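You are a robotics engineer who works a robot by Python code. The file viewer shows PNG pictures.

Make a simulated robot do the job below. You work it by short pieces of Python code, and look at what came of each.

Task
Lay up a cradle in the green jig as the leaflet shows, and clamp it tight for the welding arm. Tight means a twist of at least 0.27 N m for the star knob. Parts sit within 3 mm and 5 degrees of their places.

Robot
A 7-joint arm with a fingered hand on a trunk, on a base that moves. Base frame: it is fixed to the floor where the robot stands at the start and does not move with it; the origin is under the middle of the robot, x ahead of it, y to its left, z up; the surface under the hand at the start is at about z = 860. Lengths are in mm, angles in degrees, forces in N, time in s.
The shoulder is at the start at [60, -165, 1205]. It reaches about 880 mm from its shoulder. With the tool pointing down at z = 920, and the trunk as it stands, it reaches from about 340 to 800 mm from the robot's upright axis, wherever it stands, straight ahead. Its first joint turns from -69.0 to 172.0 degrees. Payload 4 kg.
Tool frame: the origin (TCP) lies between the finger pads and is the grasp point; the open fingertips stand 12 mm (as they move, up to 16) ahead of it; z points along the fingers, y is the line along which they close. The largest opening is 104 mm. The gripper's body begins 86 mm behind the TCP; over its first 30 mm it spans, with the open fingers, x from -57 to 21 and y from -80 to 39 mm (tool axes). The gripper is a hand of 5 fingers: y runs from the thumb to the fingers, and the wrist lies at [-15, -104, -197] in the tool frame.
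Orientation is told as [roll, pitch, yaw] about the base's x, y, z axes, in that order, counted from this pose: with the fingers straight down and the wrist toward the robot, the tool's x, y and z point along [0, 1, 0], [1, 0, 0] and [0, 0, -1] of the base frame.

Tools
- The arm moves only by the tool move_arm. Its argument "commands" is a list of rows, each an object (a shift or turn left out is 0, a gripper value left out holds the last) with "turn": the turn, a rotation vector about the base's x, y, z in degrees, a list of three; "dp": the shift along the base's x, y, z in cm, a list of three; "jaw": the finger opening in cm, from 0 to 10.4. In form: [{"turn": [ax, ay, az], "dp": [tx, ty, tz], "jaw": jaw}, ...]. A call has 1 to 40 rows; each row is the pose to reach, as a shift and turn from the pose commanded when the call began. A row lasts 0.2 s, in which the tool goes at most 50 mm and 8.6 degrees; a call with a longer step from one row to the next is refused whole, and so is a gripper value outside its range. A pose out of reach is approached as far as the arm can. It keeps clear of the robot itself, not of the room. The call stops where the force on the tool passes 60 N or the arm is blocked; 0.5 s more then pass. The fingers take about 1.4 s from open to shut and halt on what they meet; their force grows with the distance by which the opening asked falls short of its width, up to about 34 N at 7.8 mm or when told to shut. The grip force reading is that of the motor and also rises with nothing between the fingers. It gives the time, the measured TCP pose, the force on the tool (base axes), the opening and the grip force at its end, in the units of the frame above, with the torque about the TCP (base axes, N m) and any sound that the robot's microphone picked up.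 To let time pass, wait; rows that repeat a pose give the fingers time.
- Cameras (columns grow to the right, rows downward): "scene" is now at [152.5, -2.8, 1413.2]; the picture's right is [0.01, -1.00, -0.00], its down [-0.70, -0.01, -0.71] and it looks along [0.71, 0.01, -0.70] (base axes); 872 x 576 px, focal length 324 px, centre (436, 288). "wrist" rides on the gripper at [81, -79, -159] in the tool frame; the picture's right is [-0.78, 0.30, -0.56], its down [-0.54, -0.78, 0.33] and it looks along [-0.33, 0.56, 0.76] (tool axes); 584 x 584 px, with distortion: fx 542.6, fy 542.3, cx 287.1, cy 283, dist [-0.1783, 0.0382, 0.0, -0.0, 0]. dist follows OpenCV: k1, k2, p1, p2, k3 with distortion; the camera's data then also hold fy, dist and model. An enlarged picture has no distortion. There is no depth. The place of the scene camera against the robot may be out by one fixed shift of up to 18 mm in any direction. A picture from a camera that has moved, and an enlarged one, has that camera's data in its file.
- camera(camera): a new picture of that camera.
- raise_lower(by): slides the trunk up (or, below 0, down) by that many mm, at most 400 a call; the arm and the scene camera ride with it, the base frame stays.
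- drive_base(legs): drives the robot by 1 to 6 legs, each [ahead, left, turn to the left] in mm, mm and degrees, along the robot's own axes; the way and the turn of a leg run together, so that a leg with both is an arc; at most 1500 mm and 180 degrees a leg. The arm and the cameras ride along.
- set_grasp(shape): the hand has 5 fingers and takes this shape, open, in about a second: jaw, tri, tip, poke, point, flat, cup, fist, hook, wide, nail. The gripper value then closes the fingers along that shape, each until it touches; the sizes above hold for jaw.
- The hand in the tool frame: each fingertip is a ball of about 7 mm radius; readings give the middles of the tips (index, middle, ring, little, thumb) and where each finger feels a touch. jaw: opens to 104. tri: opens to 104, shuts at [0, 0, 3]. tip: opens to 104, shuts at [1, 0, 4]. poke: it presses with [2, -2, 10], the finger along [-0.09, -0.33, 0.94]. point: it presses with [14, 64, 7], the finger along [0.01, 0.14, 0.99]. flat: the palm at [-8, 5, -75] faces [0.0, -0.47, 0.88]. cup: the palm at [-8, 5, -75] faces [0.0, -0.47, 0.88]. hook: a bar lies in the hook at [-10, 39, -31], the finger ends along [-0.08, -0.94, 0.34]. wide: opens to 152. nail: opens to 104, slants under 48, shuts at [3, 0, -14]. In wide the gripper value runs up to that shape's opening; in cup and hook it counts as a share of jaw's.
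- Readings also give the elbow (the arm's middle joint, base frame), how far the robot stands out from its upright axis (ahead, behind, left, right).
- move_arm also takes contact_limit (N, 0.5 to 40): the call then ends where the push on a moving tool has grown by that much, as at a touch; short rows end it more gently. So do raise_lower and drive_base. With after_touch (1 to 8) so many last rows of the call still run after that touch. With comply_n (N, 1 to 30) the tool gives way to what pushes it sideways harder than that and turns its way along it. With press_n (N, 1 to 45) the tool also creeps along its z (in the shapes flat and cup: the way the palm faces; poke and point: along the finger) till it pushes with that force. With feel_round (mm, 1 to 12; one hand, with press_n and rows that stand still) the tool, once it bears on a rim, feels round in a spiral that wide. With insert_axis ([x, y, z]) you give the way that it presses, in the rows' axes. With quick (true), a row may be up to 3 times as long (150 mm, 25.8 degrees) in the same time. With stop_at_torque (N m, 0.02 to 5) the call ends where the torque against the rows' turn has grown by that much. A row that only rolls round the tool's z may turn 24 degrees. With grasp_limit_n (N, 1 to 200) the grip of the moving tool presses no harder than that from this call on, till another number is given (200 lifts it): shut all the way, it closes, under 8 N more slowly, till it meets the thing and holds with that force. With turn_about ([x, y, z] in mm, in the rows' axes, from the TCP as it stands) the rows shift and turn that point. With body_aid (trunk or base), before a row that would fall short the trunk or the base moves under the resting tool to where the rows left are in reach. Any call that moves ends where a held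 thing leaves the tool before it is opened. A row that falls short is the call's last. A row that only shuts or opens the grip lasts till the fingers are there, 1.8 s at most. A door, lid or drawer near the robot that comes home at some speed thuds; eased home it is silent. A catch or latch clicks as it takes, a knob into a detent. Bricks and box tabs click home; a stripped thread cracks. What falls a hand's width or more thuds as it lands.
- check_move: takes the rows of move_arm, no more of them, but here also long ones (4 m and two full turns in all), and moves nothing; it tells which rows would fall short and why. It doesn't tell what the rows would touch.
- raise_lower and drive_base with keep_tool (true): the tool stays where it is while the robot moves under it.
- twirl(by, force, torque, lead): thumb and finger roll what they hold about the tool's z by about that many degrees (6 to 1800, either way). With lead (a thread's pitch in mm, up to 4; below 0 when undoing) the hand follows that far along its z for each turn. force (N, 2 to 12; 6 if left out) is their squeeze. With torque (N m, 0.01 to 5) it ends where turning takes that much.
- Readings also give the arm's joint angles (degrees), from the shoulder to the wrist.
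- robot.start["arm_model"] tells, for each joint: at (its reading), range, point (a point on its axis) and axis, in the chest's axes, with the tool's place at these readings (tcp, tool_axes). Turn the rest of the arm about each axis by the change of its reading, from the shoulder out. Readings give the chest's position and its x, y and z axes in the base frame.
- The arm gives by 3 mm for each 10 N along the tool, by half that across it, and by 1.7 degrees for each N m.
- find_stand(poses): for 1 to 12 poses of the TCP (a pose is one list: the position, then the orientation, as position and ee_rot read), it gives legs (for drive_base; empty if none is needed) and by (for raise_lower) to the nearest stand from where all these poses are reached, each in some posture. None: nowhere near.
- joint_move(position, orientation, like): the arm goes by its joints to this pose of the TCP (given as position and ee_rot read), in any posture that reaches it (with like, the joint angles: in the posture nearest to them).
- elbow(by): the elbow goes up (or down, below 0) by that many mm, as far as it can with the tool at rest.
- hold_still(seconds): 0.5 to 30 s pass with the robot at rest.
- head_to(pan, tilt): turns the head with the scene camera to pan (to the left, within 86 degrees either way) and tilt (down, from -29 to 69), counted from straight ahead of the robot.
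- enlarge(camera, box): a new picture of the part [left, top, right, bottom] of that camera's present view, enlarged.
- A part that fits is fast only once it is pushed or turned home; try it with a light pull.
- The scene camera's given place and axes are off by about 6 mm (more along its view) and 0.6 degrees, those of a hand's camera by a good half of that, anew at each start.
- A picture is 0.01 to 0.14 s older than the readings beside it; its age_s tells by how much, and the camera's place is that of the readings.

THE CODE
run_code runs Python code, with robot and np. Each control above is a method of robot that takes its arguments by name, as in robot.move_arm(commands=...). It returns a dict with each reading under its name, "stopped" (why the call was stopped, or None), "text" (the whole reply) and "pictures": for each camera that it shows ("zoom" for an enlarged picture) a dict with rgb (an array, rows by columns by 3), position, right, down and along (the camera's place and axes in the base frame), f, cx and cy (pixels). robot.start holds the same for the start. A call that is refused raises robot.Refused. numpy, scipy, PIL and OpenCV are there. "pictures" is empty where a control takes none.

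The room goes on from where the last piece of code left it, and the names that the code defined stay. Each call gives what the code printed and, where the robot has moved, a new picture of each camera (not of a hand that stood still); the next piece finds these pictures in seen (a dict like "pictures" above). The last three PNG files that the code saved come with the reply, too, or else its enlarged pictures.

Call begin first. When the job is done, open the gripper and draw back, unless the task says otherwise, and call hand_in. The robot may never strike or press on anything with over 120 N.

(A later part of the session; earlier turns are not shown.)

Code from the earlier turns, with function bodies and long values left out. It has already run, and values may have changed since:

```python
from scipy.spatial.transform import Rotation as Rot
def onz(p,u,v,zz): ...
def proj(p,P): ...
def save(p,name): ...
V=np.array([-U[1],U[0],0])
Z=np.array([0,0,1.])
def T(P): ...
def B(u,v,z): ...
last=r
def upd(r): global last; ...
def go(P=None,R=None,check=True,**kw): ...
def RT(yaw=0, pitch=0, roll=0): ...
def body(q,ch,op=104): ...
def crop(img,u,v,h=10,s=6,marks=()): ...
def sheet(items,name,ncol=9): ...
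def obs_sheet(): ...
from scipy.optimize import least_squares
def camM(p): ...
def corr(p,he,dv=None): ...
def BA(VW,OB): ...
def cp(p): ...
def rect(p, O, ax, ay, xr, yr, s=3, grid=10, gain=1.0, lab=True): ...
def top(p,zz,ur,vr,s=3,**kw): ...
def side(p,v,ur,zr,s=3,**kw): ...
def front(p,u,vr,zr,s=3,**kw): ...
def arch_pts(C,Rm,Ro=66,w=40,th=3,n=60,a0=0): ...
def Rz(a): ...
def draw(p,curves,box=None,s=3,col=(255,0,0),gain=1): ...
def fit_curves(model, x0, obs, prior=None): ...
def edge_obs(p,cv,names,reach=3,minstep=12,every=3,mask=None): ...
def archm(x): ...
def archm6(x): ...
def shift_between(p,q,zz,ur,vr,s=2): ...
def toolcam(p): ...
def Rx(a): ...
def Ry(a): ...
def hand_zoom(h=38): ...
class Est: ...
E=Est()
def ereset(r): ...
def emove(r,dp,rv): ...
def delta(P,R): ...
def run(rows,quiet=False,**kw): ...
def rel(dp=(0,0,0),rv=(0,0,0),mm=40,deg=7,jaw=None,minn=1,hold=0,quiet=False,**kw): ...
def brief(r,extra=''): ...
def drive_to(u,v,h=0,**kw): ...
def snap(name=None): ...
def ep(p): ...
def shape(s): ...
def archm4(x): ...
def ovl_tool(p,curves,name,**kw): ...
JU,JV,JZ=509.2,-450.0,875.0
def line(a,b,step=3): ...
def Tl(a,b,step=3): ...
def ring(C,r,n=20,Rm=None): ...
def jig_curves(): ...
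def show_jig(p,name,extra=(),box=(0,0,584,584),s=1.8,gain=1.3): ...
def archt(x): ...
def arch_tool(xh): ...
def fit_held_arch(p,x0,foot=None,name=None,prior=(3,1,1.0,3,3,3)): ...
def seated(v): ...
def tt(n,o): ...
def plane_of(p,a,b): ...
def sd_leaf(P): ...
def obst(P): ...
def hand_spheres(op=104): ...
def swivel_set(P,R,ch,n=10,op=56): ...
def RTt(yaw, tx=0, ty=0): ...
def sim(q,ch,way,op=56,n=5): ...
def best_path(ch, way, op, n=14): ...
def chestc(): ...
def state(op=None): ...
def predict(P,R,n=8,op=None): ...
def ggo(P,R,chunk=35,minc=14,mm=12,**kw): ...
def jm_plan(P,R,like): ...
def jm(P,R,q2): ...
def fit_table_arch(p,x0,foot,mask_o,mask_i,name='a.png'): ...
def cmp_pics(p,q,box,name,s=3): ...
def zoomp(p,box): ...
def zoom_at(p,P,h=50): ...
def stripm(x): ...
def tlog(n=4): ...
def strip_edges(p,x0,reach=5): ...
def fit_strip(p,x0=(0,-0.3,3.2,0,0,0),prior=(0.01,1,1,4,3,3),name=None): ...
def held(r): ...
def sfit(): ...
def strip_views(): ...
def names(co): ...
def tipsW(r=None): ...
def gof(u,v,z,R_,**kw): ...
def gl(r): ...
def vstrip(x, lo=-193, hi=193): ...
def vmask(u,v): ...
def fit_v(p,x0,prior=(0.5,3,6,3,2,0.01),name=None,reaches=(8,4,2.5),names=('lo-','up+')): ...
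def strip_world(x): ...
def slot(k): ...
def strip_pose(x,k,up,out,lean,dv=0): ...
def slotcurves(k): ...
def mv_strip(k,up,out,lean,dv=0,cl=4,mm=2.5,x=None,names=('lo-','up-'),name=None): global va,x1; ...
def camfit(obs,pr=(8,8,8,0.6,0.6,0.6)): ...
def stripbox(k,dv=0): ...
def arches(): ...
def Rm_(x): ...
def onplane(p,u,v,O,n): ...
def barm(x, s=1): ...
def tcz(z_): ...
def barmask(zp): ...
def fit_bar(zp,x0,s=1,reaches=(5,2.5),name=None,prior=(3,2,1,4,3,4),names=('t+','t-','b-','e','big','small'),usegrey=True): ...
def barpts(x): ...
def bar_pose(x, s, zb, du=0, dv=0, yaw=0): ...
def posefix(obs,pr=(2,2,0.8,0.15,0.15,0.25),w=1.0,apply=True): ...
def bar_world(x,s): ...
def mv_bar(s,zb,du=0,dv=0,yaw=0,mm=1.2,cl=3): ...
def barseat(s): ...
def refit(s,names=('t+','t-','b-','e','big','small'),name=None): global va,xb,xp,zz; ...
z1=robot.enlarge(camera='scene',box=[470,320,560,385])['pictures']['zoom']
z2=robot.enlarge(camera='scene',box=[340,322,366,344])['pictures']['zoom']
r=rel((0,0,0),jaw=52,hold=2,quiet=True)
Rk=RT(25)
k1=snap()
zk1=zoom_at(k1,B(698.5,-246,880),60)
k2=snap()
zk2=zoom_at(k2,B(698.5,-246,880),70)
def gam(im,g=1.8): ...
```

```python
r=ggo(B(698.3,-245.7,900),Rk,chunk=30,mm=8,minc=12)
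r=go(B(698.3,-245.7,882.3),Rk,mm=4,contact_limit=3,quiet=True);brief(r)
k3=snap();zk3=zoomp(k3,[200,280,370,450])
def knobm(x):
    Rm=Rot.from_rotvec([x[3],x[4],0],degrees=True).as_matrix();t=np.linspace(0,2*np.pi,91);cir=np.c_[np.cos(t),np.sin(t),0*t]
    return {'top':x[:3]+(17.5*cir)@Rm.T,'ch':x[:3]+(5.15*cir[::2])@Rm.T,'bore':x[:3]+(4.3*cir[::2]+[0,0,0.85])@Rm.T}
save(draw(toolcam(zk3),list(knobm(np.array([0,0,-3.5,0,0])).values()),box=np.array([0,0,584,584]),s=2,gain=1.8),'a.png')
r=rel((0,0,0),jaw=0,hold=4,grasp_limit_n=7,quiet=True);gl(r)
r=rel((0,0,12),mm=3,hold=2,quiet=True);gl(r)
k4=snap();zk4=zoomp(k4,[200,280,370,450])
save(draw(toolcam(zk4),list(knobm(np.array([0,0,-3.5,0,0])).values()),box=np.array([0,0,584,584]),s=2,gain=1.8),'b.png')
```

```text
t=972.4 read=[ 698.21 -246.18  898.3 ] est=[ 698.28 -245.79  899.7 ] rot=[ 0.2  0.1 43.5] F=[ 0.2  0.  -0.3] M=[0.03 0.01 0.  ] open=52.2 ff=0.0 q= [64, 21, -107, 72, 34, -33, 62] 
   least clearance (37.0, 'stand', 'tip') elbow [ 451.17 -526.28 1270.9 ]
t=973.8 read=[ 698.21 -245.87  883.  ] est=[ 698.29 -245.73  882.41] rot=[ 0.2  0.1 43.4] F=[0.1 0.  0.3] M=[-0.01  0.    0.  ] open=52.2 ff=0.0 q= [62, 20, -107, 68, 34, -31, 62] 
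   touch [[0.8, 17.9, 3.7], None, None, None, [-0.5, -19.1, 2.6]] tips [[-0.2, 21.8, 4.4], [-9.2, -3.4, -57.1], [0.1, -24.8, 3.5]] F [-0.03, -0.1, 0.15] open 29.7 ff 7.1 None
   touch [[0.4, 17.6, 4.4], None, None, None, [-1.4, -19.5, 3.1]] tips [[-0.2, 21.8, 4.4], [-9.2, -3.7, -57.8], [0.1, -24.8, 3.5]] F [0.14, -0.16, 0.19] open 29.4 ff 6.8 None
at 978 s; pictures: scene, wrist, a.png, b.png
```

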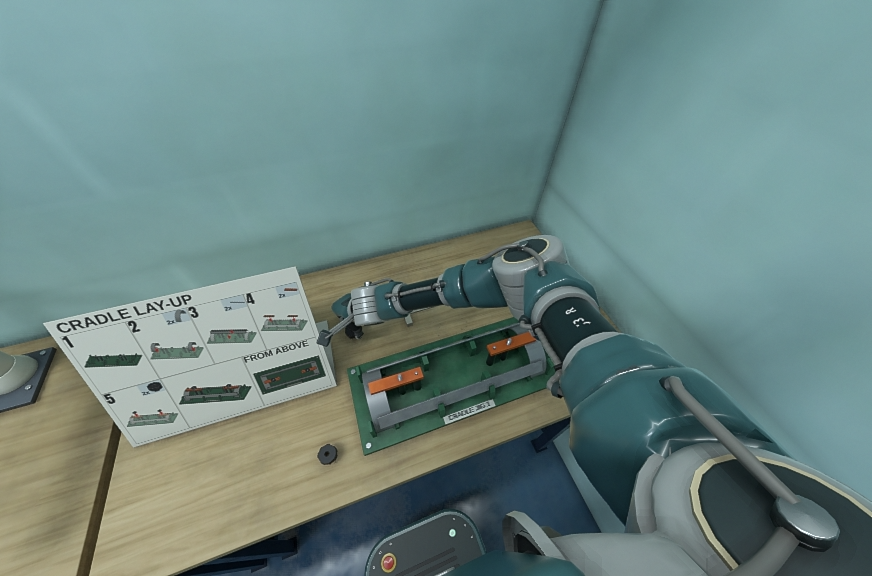

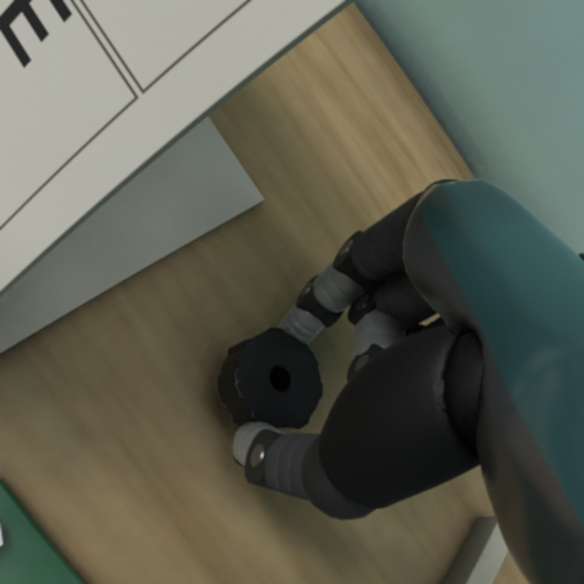

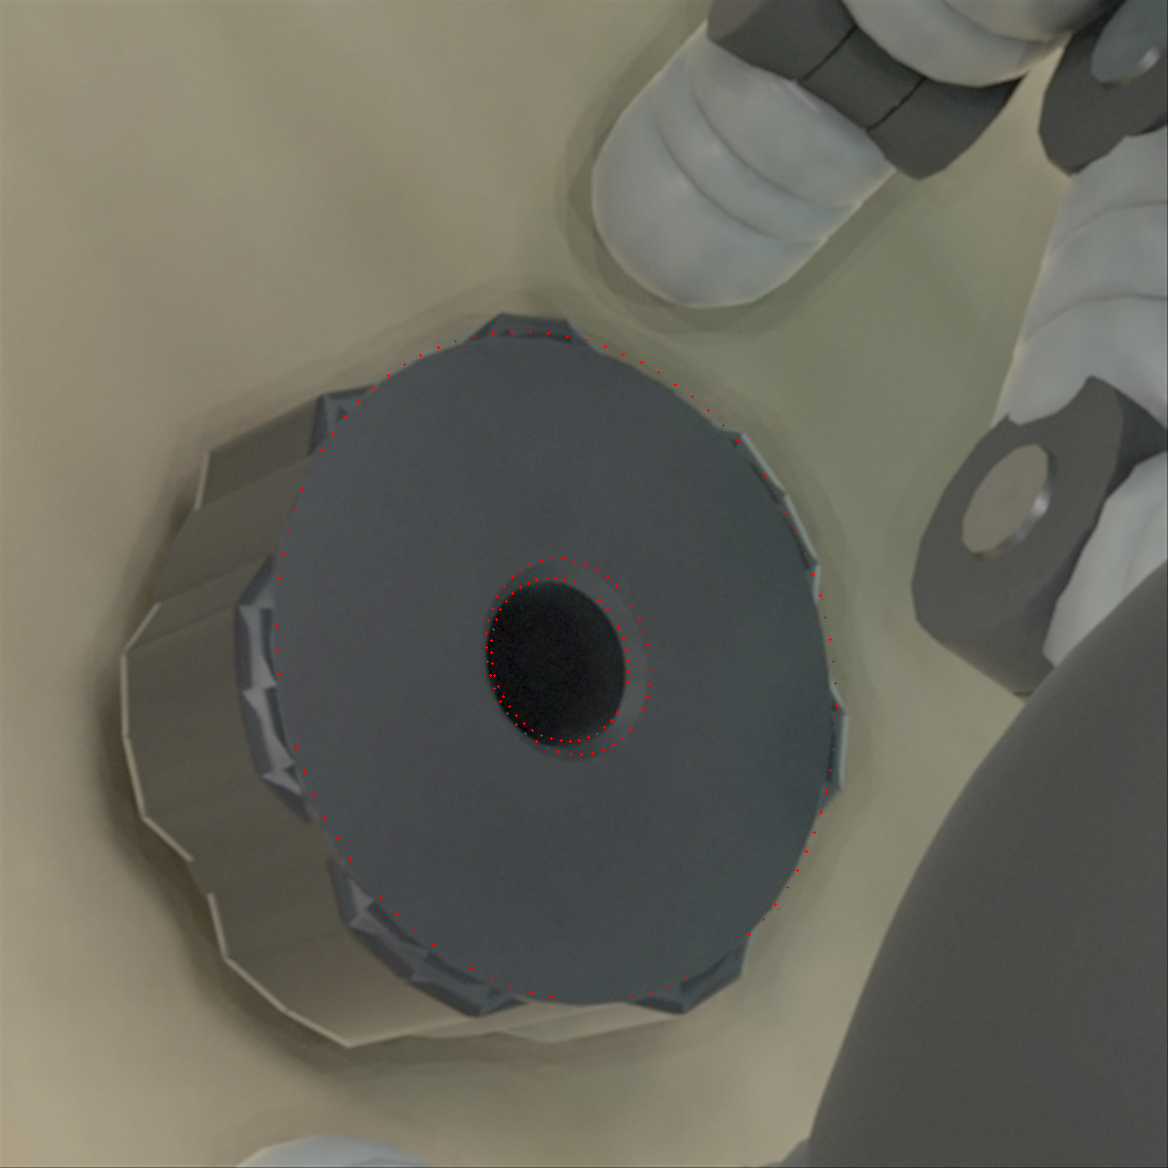

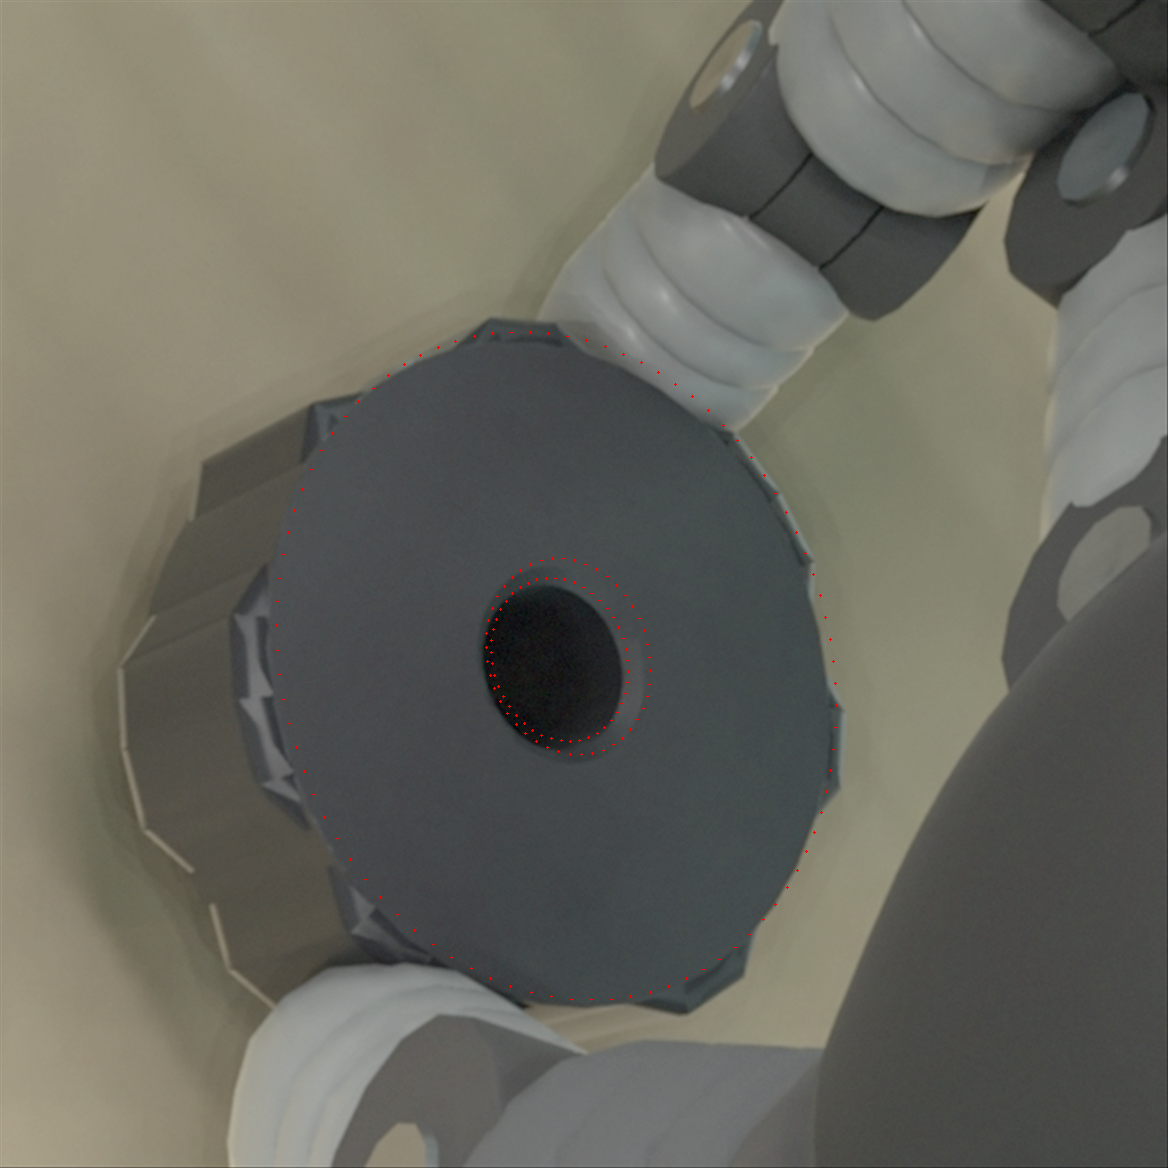

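```python
r=ggo(B(690,-262,930),Rk,chunk=40,mm=10);gl(r)
r=ggo(B(660,-300,1012),RT(20),chunk=60,mm=14)
r=ggo(B(JU+25,JV+127.8-42,1003),RT(0),chunk=80,mm=14);gl(r)
k5=snap();zk5=zoomp(k5,[200,280,370,450])
save(draw(toolcam(zk5),list(knobm(np.array([0.1,-0.5,-3.5,0,0])).values()),box=np.array([0,0,584,584]),s=2,gain=1.8),'a.png')
qj=proj(ep(k5),B(JU,JV+115,960))[0];zj=zoomp(k5,[max(0,qj[0]-80),qj[1]-80,max(0,qj[0]-80)+160,qj[1]+80]);save(draw(ep(zj),[ring(B(JU,JV+127.8,969.3),3.1,16),ring(B(JU,JV+91.8,956.3),1.5,10)],box=np.array([0,0,584,584]),s=2),'b.png')
print(last['text'])
```

```text
t=979.4 read=[ 689.21 -262.59  930.2 ] est=[ 689.89 -262.08  930.03] rot=[ 0.1  0.  43.4] F=[-0.8 -0.1  0.3] M=[ 0.04  0.   -0.01] open=29.4 ff=6.2 | touch: [[-0.4, 18.0, 4.6], None, None, None, [-1.0, -19.2, 3.1]] q= [68, 27, -107, 80, 35, -36, 62] 
   least clearance (50.0, 'leaf', 'palm') elbow [ 447.5  -553.93 1288.8 ]
   touch [[-0.4, 18.0, 4.6], None, None, None, [-1.0, -19.2, 3.1]] tips [[-0.2, 21.8, 4.4], [-9.2, -3.7, -57.8], [-1.2, -25.7, 2.7]] F None open 29.4 ff 6.2 None
t=982.1 read=[ 660.2  -299.02 1010.5 ] est=[ 660.03 -299.84 1011.76] rot=[ 0.   0.  38.5] F=[-0.4  0.3 -0.2] M=[ 0.   -0.03  0.02] open=29.4 ff=7.2 | touch: [[0.1, 18.4, 4.1], None, None, None, [-1.0, -18.3, 3.6]] q= [74, 38, -105, 100, 36, -48, 67] 
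   least clearance (62.0, 'leaf', 'palm') elbow [ 431.57 -609.75 1330.1 ]
t=986.0 read=[ 533.92 -363.01 1003.  ] est=[ 534.15 -363.97 1003.  ] rot=[ 0.   0.3 18.2] F=[-0.4 -0.3 -0.7] M=[ 0.   -0.03 -0.01] open=31.2 ff=7.3 | touch: [[1.1, 17.1, 4.3], None, None, None, [-0.2, -20.3, 3.4]] q= [64, 51, -104, 125, 17, -72, 94] 
   least clearance (104.0, 'leaf', 'f') elbow [ 364.76 -668.12 1308.6 ]
   touch [[1.1, 17.1, 4.3], None, None, None, [-0.2, -20.3, 3.4]] tips [[-0.2, 21.8, 4.4], [-9.2, -3.7, -57.8], [0.4, -24.1, 2.8]] F None open 31.2 ff 7.3 None
time_s: 986.5
position: [620.8, -177.0, 1003.2]
ee_rot: [0.0, 0.3, 18.2]
ft_force: [0.5, -0.1, -0.6]
mean force: [0.41, 0.0, -0.09]
ft_torque: [-0.04, 0.0, 0.01]
opening: 31.2
finger_force: 6.8
shape: tip
fingertips: [[-0.2, 21.8, 4.4], [-9.2, -3.7, -57.8], [-25.2, -4.3, -65.3], [-37.0, -5.1, -70.7], [0.4, -24.1, 2.8]]
touch: [[0.5, 17.0, 3.6], -, -, -, [-0.9, -19.4, 3.3]]
joint angles: [64.0, 51.2, -104.1, 124.8, 16.8, -71.5, 93.7]
elbow: [556.1, -519.8, 1308.6]
trunk travel left (down, up): [-908.0, 2.0]
robot x, y, heading: [175.3, -214.1, 18.7]
stands out: [480.0, 240.0, 240.0, 491.0]
chest position: [179.0, -215.5, 1413.1]
chest axes: [[0.947, 0.3213, -0.002], [-0.3213, 0.947, 0.0027], [0.0028, -0.0019, 1.0]]
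head pan, tilt: [-19.9, 52.0]
at 986 s; pictures: scene, wrist, a.png, b.png
```

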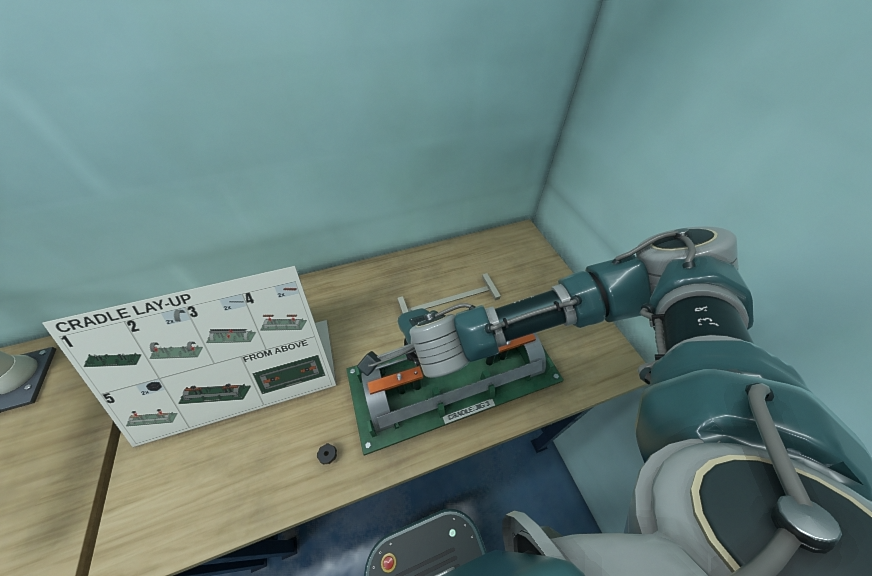

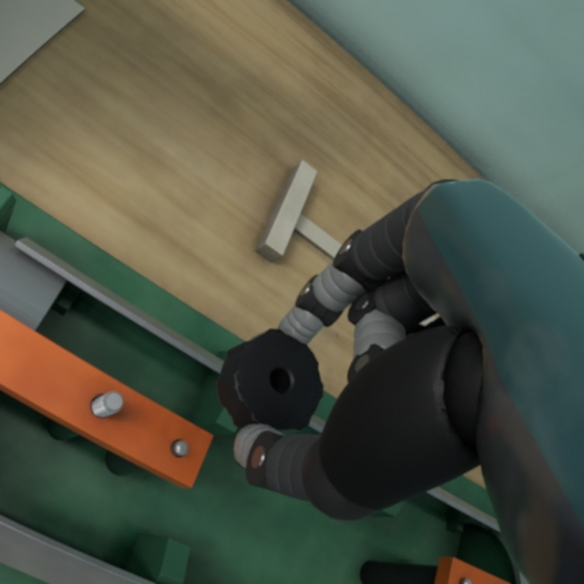

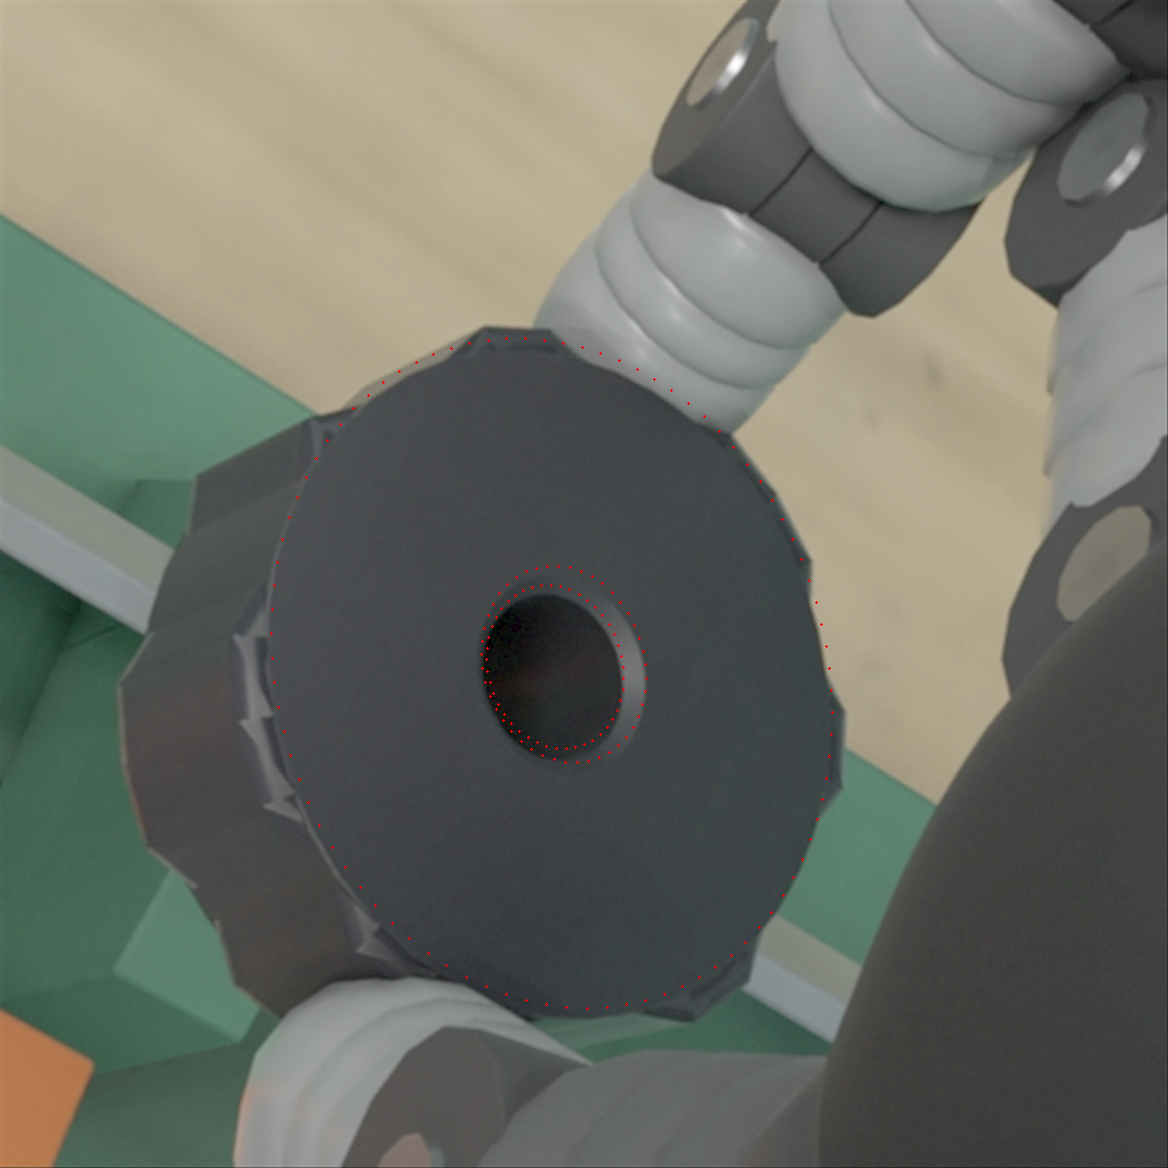

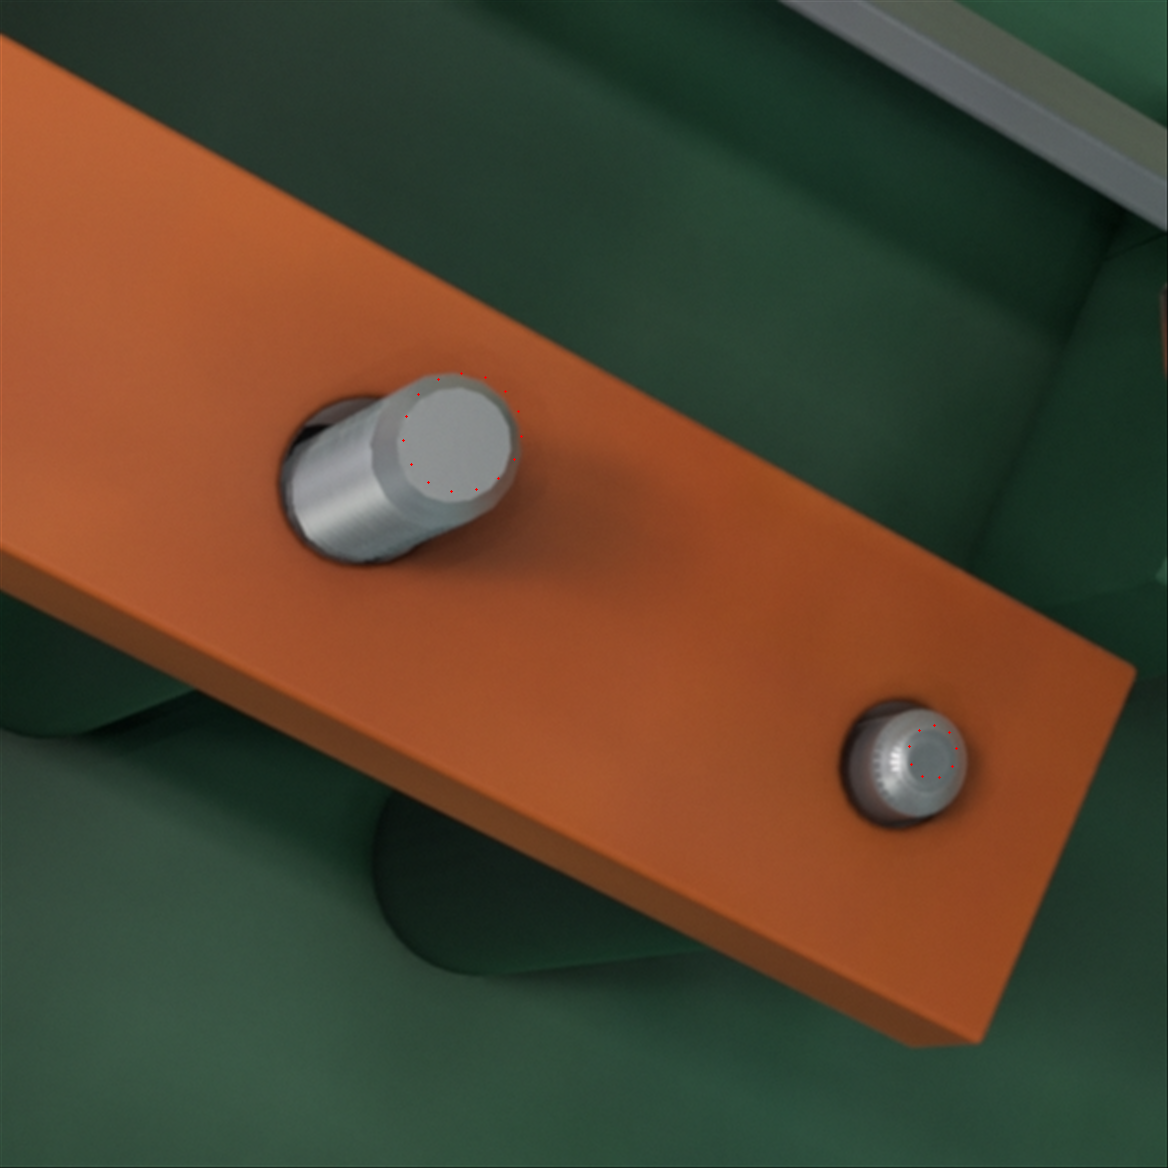

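```python
C=posefix([(zj,B(JU,JV+127.8,969.3),(227.5,222.5)),(zj,B(JU,JV+91.8,956.3),(464.5,378.5))],w=1.5)
pc3=toolcam(zk3)
def ray_z(pc,u,v,z_): return onz(pc,u/2,v/2,z_)
ZT=-3.5
Gp=ray_z(pc3,321,396,ZT+0.7)
zs=np.arange(5,20,0.1);zb_=zs[np.argmin([np.linalg.norm(ray_z(pc3,205,453,z_)[:2]-Gp[:2]) for z_ in zs])];print('bottom rim z',zb_,Gp,ray_z(pc3,205,453,zb_))
ref=[(501,314,ZT+.7),(741,433,ZT+.7),(847,711,ZT+.7),(841,787,ZT+.7),(683,1013,ZT+.7),(321,396,ZT+.7),(556,663,ZT+.85),(205,453,zb_),(121,655,zb_),(142,818,zb_),(224,959,zb_)]
K3=np.array([ray_z(pc3,*t_) for t_ in ref]);Kc=K3[6].copy();Kc[2]=ZT;print(Kc,np.hypot(*(K3-Kc)[:,:2].T).round(1))
def knob_pnp(zp,pts,K=K3,Kc=Kc):
    pc=toolcam(zp);idx=[i for i,p_ in enumerate(pts) if p_ is not None];uv=np.array([pts[i] for i in idx])/2
    def f(x): return np.r_[(proj(pc,(K[idx]-Kc)@Rot.from_rotvec(x[3:],degrees=True).as_matrix().T+Kc+x[:3])-uv).ravel(),x[2]/0.3]
    s=least_squares(f,np.zeros(6));Rm=Rot.from_rotvec(s.x[3:],degrees=True).as_matrix();top_=Kc+s.x[:3]
    print('shift/rot',s.x.round(2),'rms',np.sqrt(np.mean(s.fun**2)).round(2),'top',top_,'bottom',top_+Rm@[0,0,25.8]);return top_,Rm[:,2]
ktop,kax=knob_pnp(zk5,[(484,327),(731,433),(846,711),(842,787),(694,1021),(312,417),(553,678),(196,475),(118,686),(147,847),(234,986)])
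```

```text
fix [ 0.48 -0.1   0.13] [ 0.01  0.03 -0.21] res [ 0.5 -1.2 -0.5  1.3]
bottom rim z 9.699999999999983 [18.19  5.46 -2.8 ] [18.23  5.46  9.7 ]
[ 0.14 -0.34 -3.5 ] [18.9 18.9 19.1 19.  19.  19.   0.  19.  19.1 19.2 19.2]
shift/rot [-0.18 -0.69 -0.04  0.35 -0.07 -2.35] rms 0.68 top [-0.04 -1.04 -3.54] bottom [-0.07 -1.19 22.26]
at 986 s; pictures: none, as the robot has not moved
```

```python
def knob_pose(s,zb,yaw=0,du=0,dv=0):
    R_=RT(yaw);return B(JU+du,JV+s*127.8+dv,zb)-R_@(ktop+kax*25.8),R_
def mv_knob(s,zb,mm=0.7,cl=3,**kw):
    Pt,Rt=knob_pose(s,zb,**kw)
    r=go(Pt,Rt,mm=mm,deg=1,contact_limit=cl,quiet=True,hold=2,check=False)
    F=np.array(r.get('mean force',r['ft_force']));print('zb',zb,'F',T(F).round(1),'M',T(r['ft_torque']).round(2),r['stopped'],T(E.P),r.get('sound'),r.get('touch'));return r
Pt,Rt=knob_pose(1,976);r=go(Pt,Rt,mm=8,quiet=True)
r=mv_knob(1,971,mm=1.5)
for zb_ in (969,967.8,966.6,965.4,964.2,963,961.8,960.6):
    r=mv_knob(1,zb_)
    if r['stopped'] or r['mean force'][2]>1.2: break
k6=snap();zk6=zoomp(k6,[200,280,370,450])
save(draw(toolcam(zk6),list(knobm(np.r_[ktop,0,0]).values()),box=np.array([0,0,584,584]),s=2,gain=1.8),'a.png')
z1=robot.enlarge(camera='scene',box=[370,345,440,405])['pictures']['zoom'];save(z1,'b.png')
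```

```text
zb 971 F [-0.5 -0.1 -0.1] M [-0.01  0.    0.01] None [ 510.35 -322.2   993.28] None [[1.3, 17.0, 3.7], None, None, None, [0.3, -19.8, 2.9]]
zb 969 F [ 0.1 -0.5 -0.4] M [-0.01  0.    0.05] None [ 510.37 -322.16  991.29] None [[0.2, 17.7, 4.7], None, None, None, [0.3, -20.3, 2.7]]
zb 967.8 F [-0.1 -0.  -0. ] M [ 0.01 -0.03  0.01] None [ 510.39 -322.13  990.06] None [[0.8, 16.8, 4.5], None, None, None, [-0.3, -20.3, 2.8]]
zb 966.6 F [ 0.2 -0.2 -0.4] M [ 0.02  0.02 -0.01] None [ 510.39 -322.13  988.86] None [[1.4, 16.8, 4.1], None, None, None, [-1.4, -19.0, 2.7]]
zb 965.4 F [-0.2 -0.   0.1] M [ 0.02  0.03 -0.02] None [ 510.39 -322.13  987.66] None [[0.3, 16.8, 4.3], None, None, None, [-0.8, -18.8, 2.9]]
zb 964.2 F [-0.1 -0.1 -0. ] M [-0.02  0.01 -0.01] None [ 510.39 -322.13  986.46] None [[1.6, 17.2, 4.7], None, None, None, [-0.5, -20.6, 3.1]]
zb 963 F [ 0.  -0.4 -0.4] M [-0.01 -0.01  0.02] None [ 510.39 -322.13  985.26] None [[0.3, 16.6, 4.0], None, None, None, [0.2, -20.2, 3.1]]
zb 961.8 F [-0.3  0.1 -0.7] M [0.03 0.04 0.02] None [ 510.39 -322.13  984.06] None [[1.0, 17.0, 3.7], None, None, None, [0.0, -20.1, 2.7]]
zb 960.6 F [ 0.  -0.  -0.2] M [-0.01  0.    0.  ] None [ 510.39 -322.13  982.86] None [[0.4, 17.0, 3.9], None, None, None, [0.2, -20.3, 3.3]]
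at 999 s; pictures: scene, wrist, a.png, b.png
```

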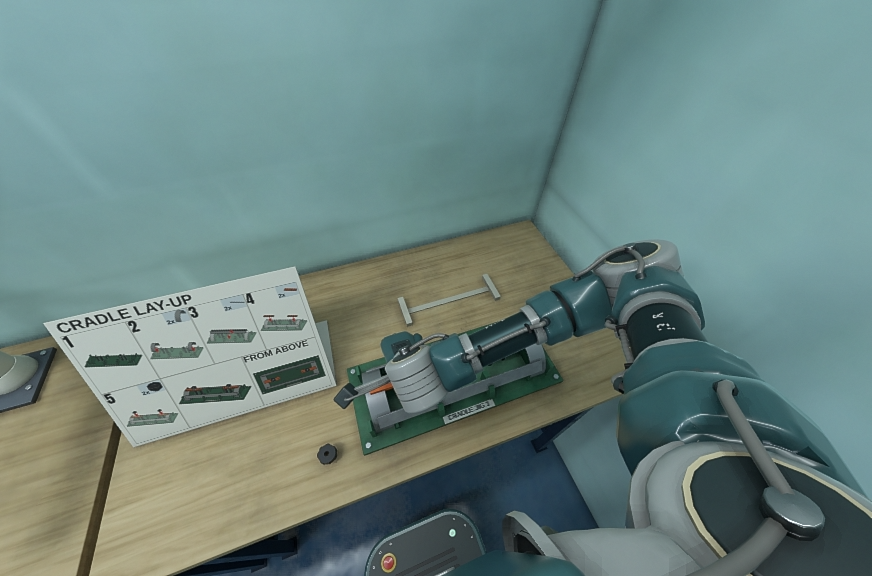

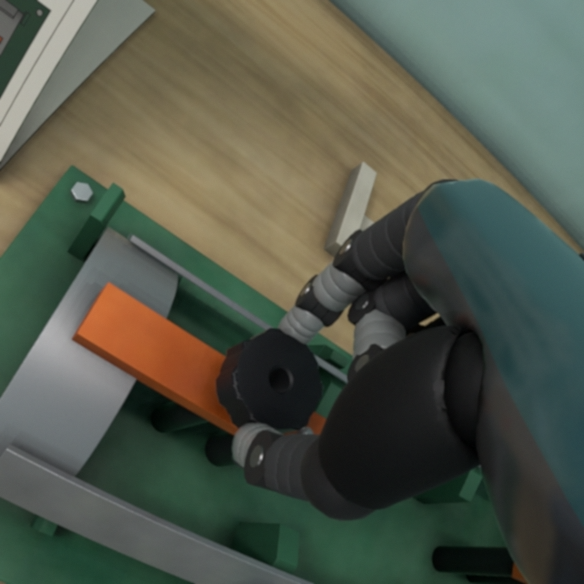

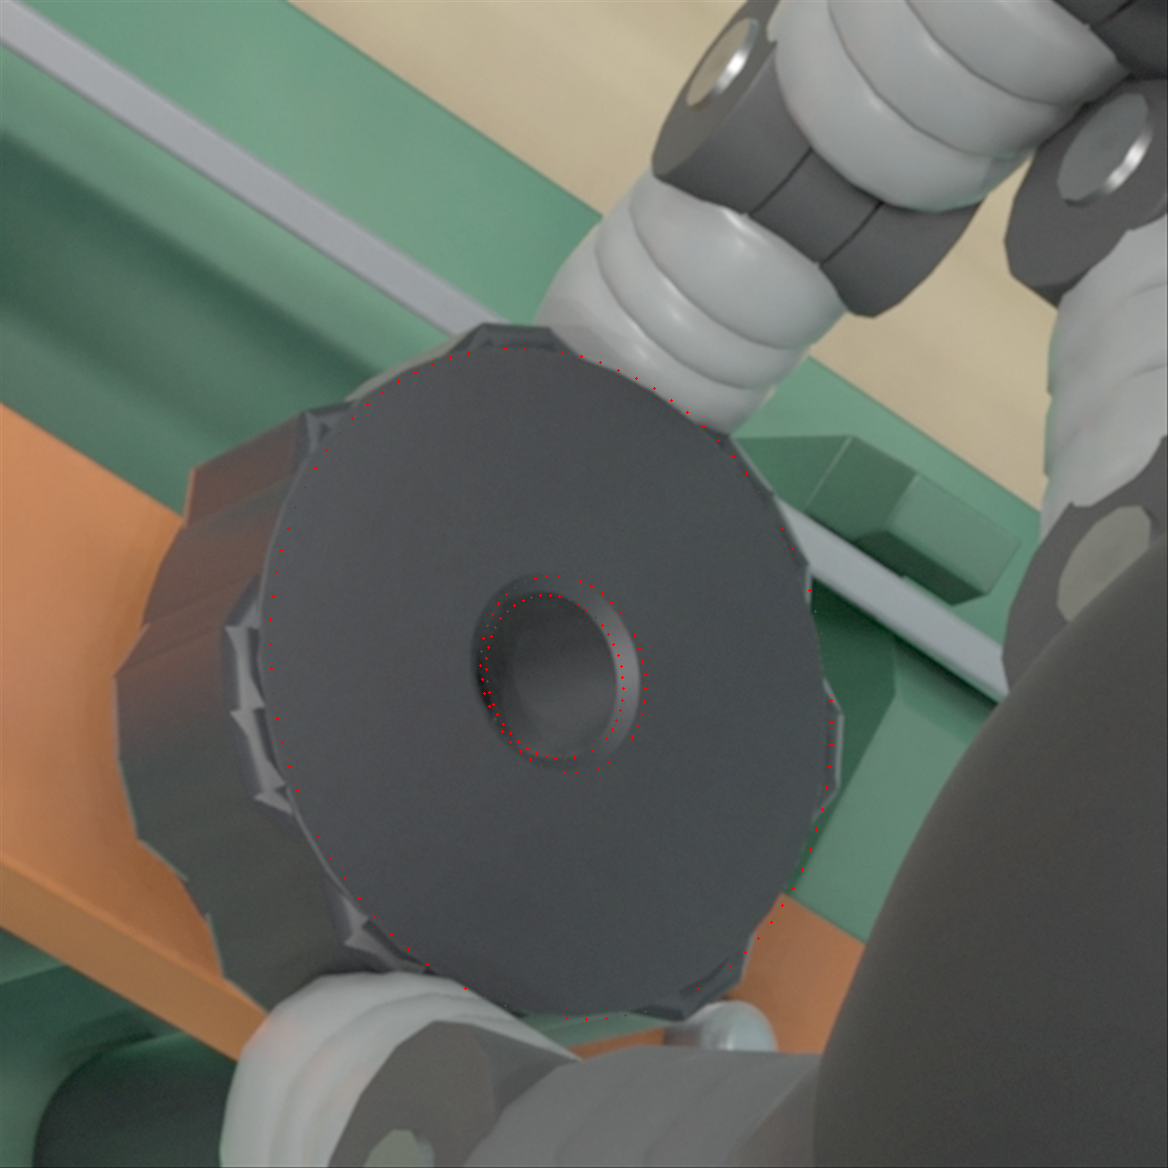

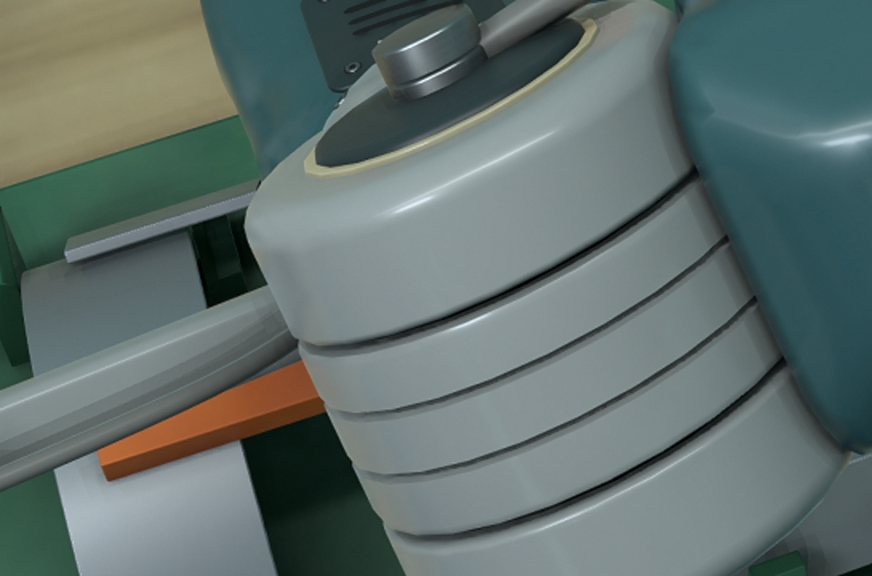

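```python
for zb_ in (959.6,958.6,957.6,956.6,955.6,954.6,953.6,952.6):
    r=mv_knob(1,zb_)
    if r['stopped'] or r['mean force'][2]>1.0: break
k6=snap();zk6=zoomp(k6,[200,280,370,450])
save(draw(toolcam(zk6),list(knobm(np.r_[ktop,0,0]).values()),box=np.array([0,0,584,584]),s=2,gain=1.8),'a.png')
```

```text
zb 959.6 F [-0.1 -0.2 -0.2] M [-0.01 -0.01 -0.01] None [ 510.39 -322.13  981.86] None [[1.4, 17.0, 3.3], None, None, None, [0.1, -20.0, 3.3]]
zb 958.6 F [-0.1 -0.2  0. ] M [0.03 0.01 0.02] None [ 510.39 -322.13  980.86] None [[0.4, 17.5, 4.3], None, None, None, [-0.7, -19.1, 2.9]]
zb 957.6 F [ 0.5 -0.3 -0.4] M [-0.01 -0.01  0.01] None [ 510.39 -322.13  979.86] None [[0.6, 16.9, 4.1], None, None, None, [-1.3, -19.9, 2.9]]
zb 956.6 F [-0.1  0.2 -0.4] M [ 0.03 -0.02  0.  ] None [ 510.39 -322.13  978.86] None [[1.5, 17.1, 3.9], None, None, None, [-0.2, -20.3, 3.0]]
zb 955.6 F [-0.1 -0.7  0. ] M [-0.02  0.02  0.03] None [ 510.39 -322.13  977.86] None [[1.8, 16.9, 4.3], None, None, None, [-0.2, -19.8, 2.7]]
zb 954.6 F [ 0.4 -1.6 -0.1] M [-0.01 -0.01  0.01] None [ 510.39 -322.13  976.86] None [[1.2, 16.9, 4.0], None, None, None, [-1.3, -20.1, 2.8]]
zb 953.6 F [-0.8 -1.4  1.1] M [-0.01 -0.01  0.02] None [ 510.39 -322.13  975.86] None [[1.1, 17.8, 3.9], None, None, None, [-1.4, -19.6, 2.8]]
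at 1006 s; pictures: scene, wrist, a.png
```

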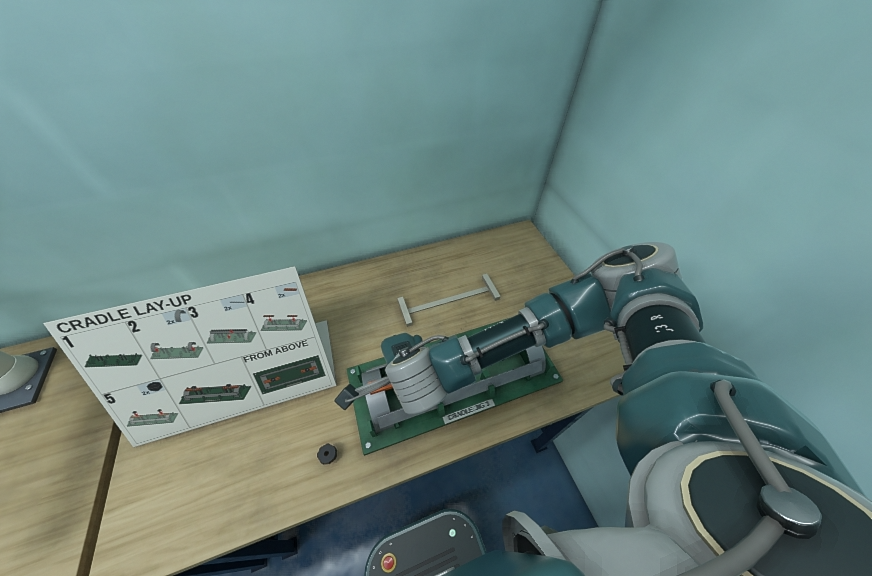

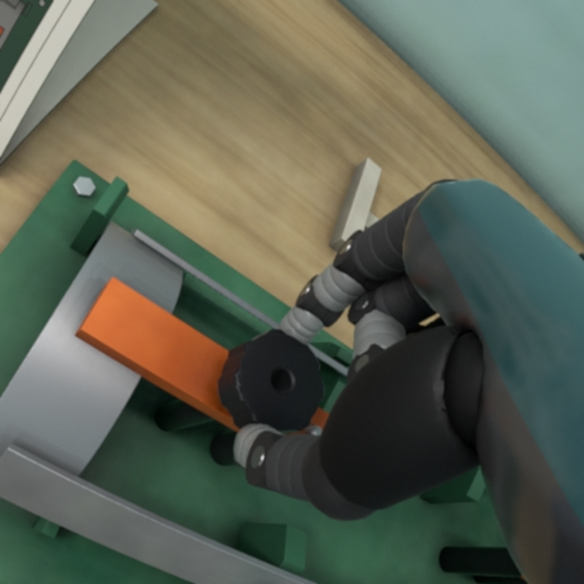

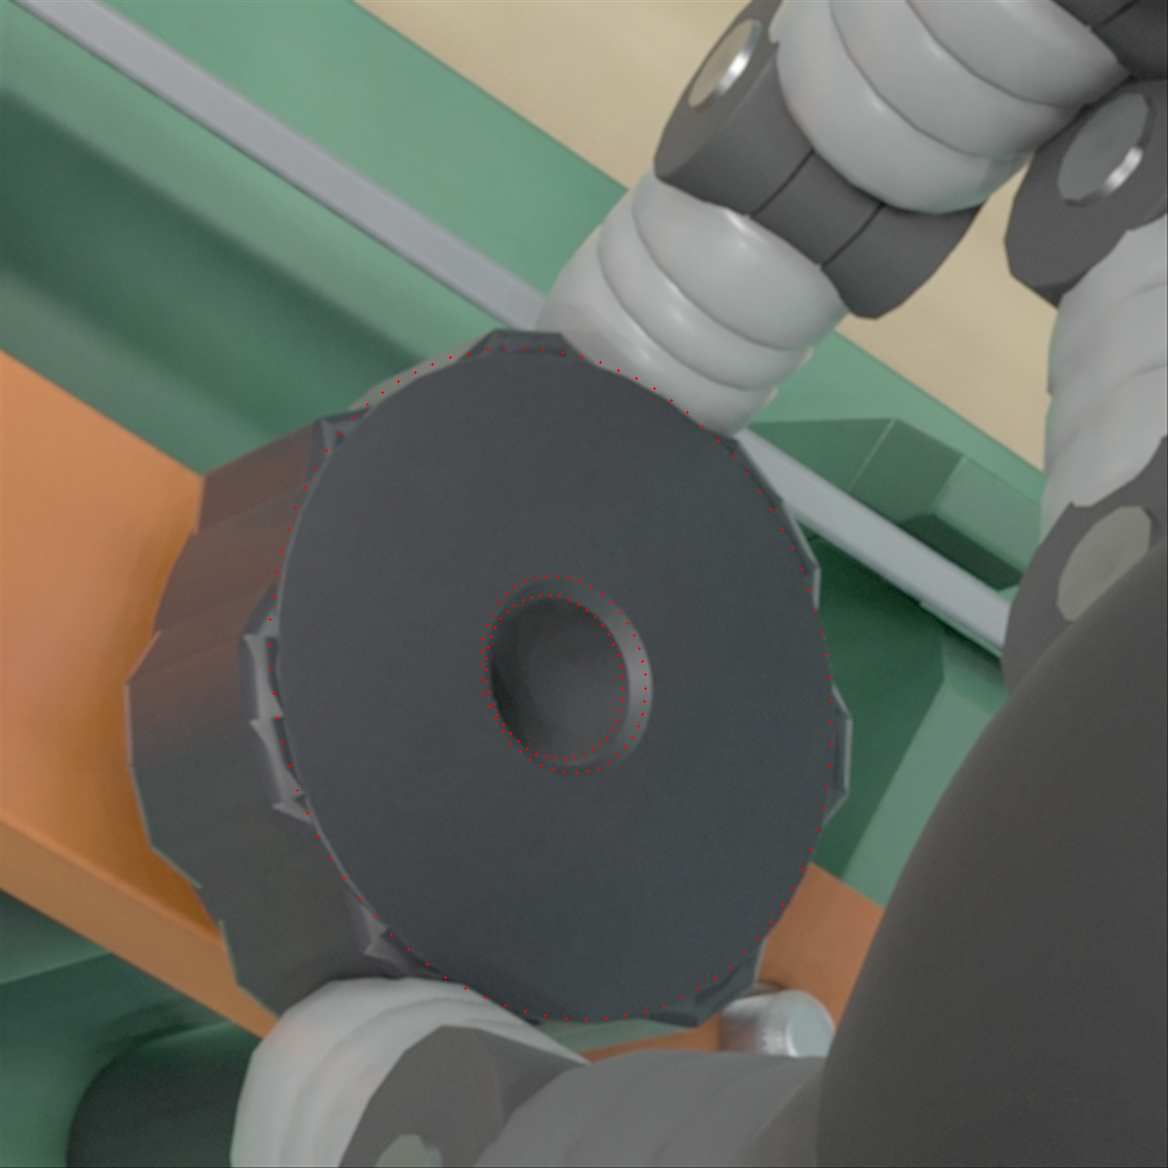

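```python
r=rel(V*-0.4+Z*-0.4,hold=2,quiet=True);gl(r)
k6=snap();zk6=zoomp(k6,[200,280,370,450])
r=upd(robot.twirl(by=90,force=6,torque=0.1,lead=1.25));print(r['text']);ereset(r)
k7=snap();zk7=zoomp(k7,[200,280,370,450])
save(gam(np.hstack([zk6['rgb'],zk7['rgb']])),'a.png')
```

```text
touch [[0.6, 17.4, 4.0], None, None, None, [-0.8, -20.2, 2.7]] tips [[-0.2, 21.8, 4.4], [-9.2, -3.7, -57.8], [0.1, -25.7, 2.8]] F [-0.57, -2.25, 2.93] open 30.8 ff 7.1 None
time_s: 1014.3
position: [584.2, -147.0, 976.0]
ee_rot: [-0.4, -0.1, 18.2]
ft_force: [-1.2, -0.6, -0.8]
ft_torque: [0.0, 0.06, -0.01]
opening: 35.6
finger_force: 0.0
shape: tip
fingertips: [[8.2, 25.5, 4.1], [-9.1, -2.3, -50.9], [-25.0, -5.0, -59.6], [-37.4, -6.8, -66.0], [-9.3, -28.1, 2.8]]
joint angles: [59.2, 43.0, -106.1, 122.8, 10.9, -77.3, 99.6]
elbow: [565.2, -482.3, 1275.8]
trunk travel left (down, up): [-908.0, 2.0]
robot x, y, heading: [175.2, -214.1, 18.7]
stands out: [459.0, 240.0, 240.0, 457.0]
chest position: [179.4, -214.4, 1414.2]
chest axes: [[0.947, 0.3213, -0.002], [-0.3213, 0.947, 0.0024], [0.0027, -0.0016, 1.0]]
head pan, tilt: [-19.9, 52.0]
fingers rolled: 88.0
strokes: 3
at 1015 s; pictures: scene, wrist, a.png
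```

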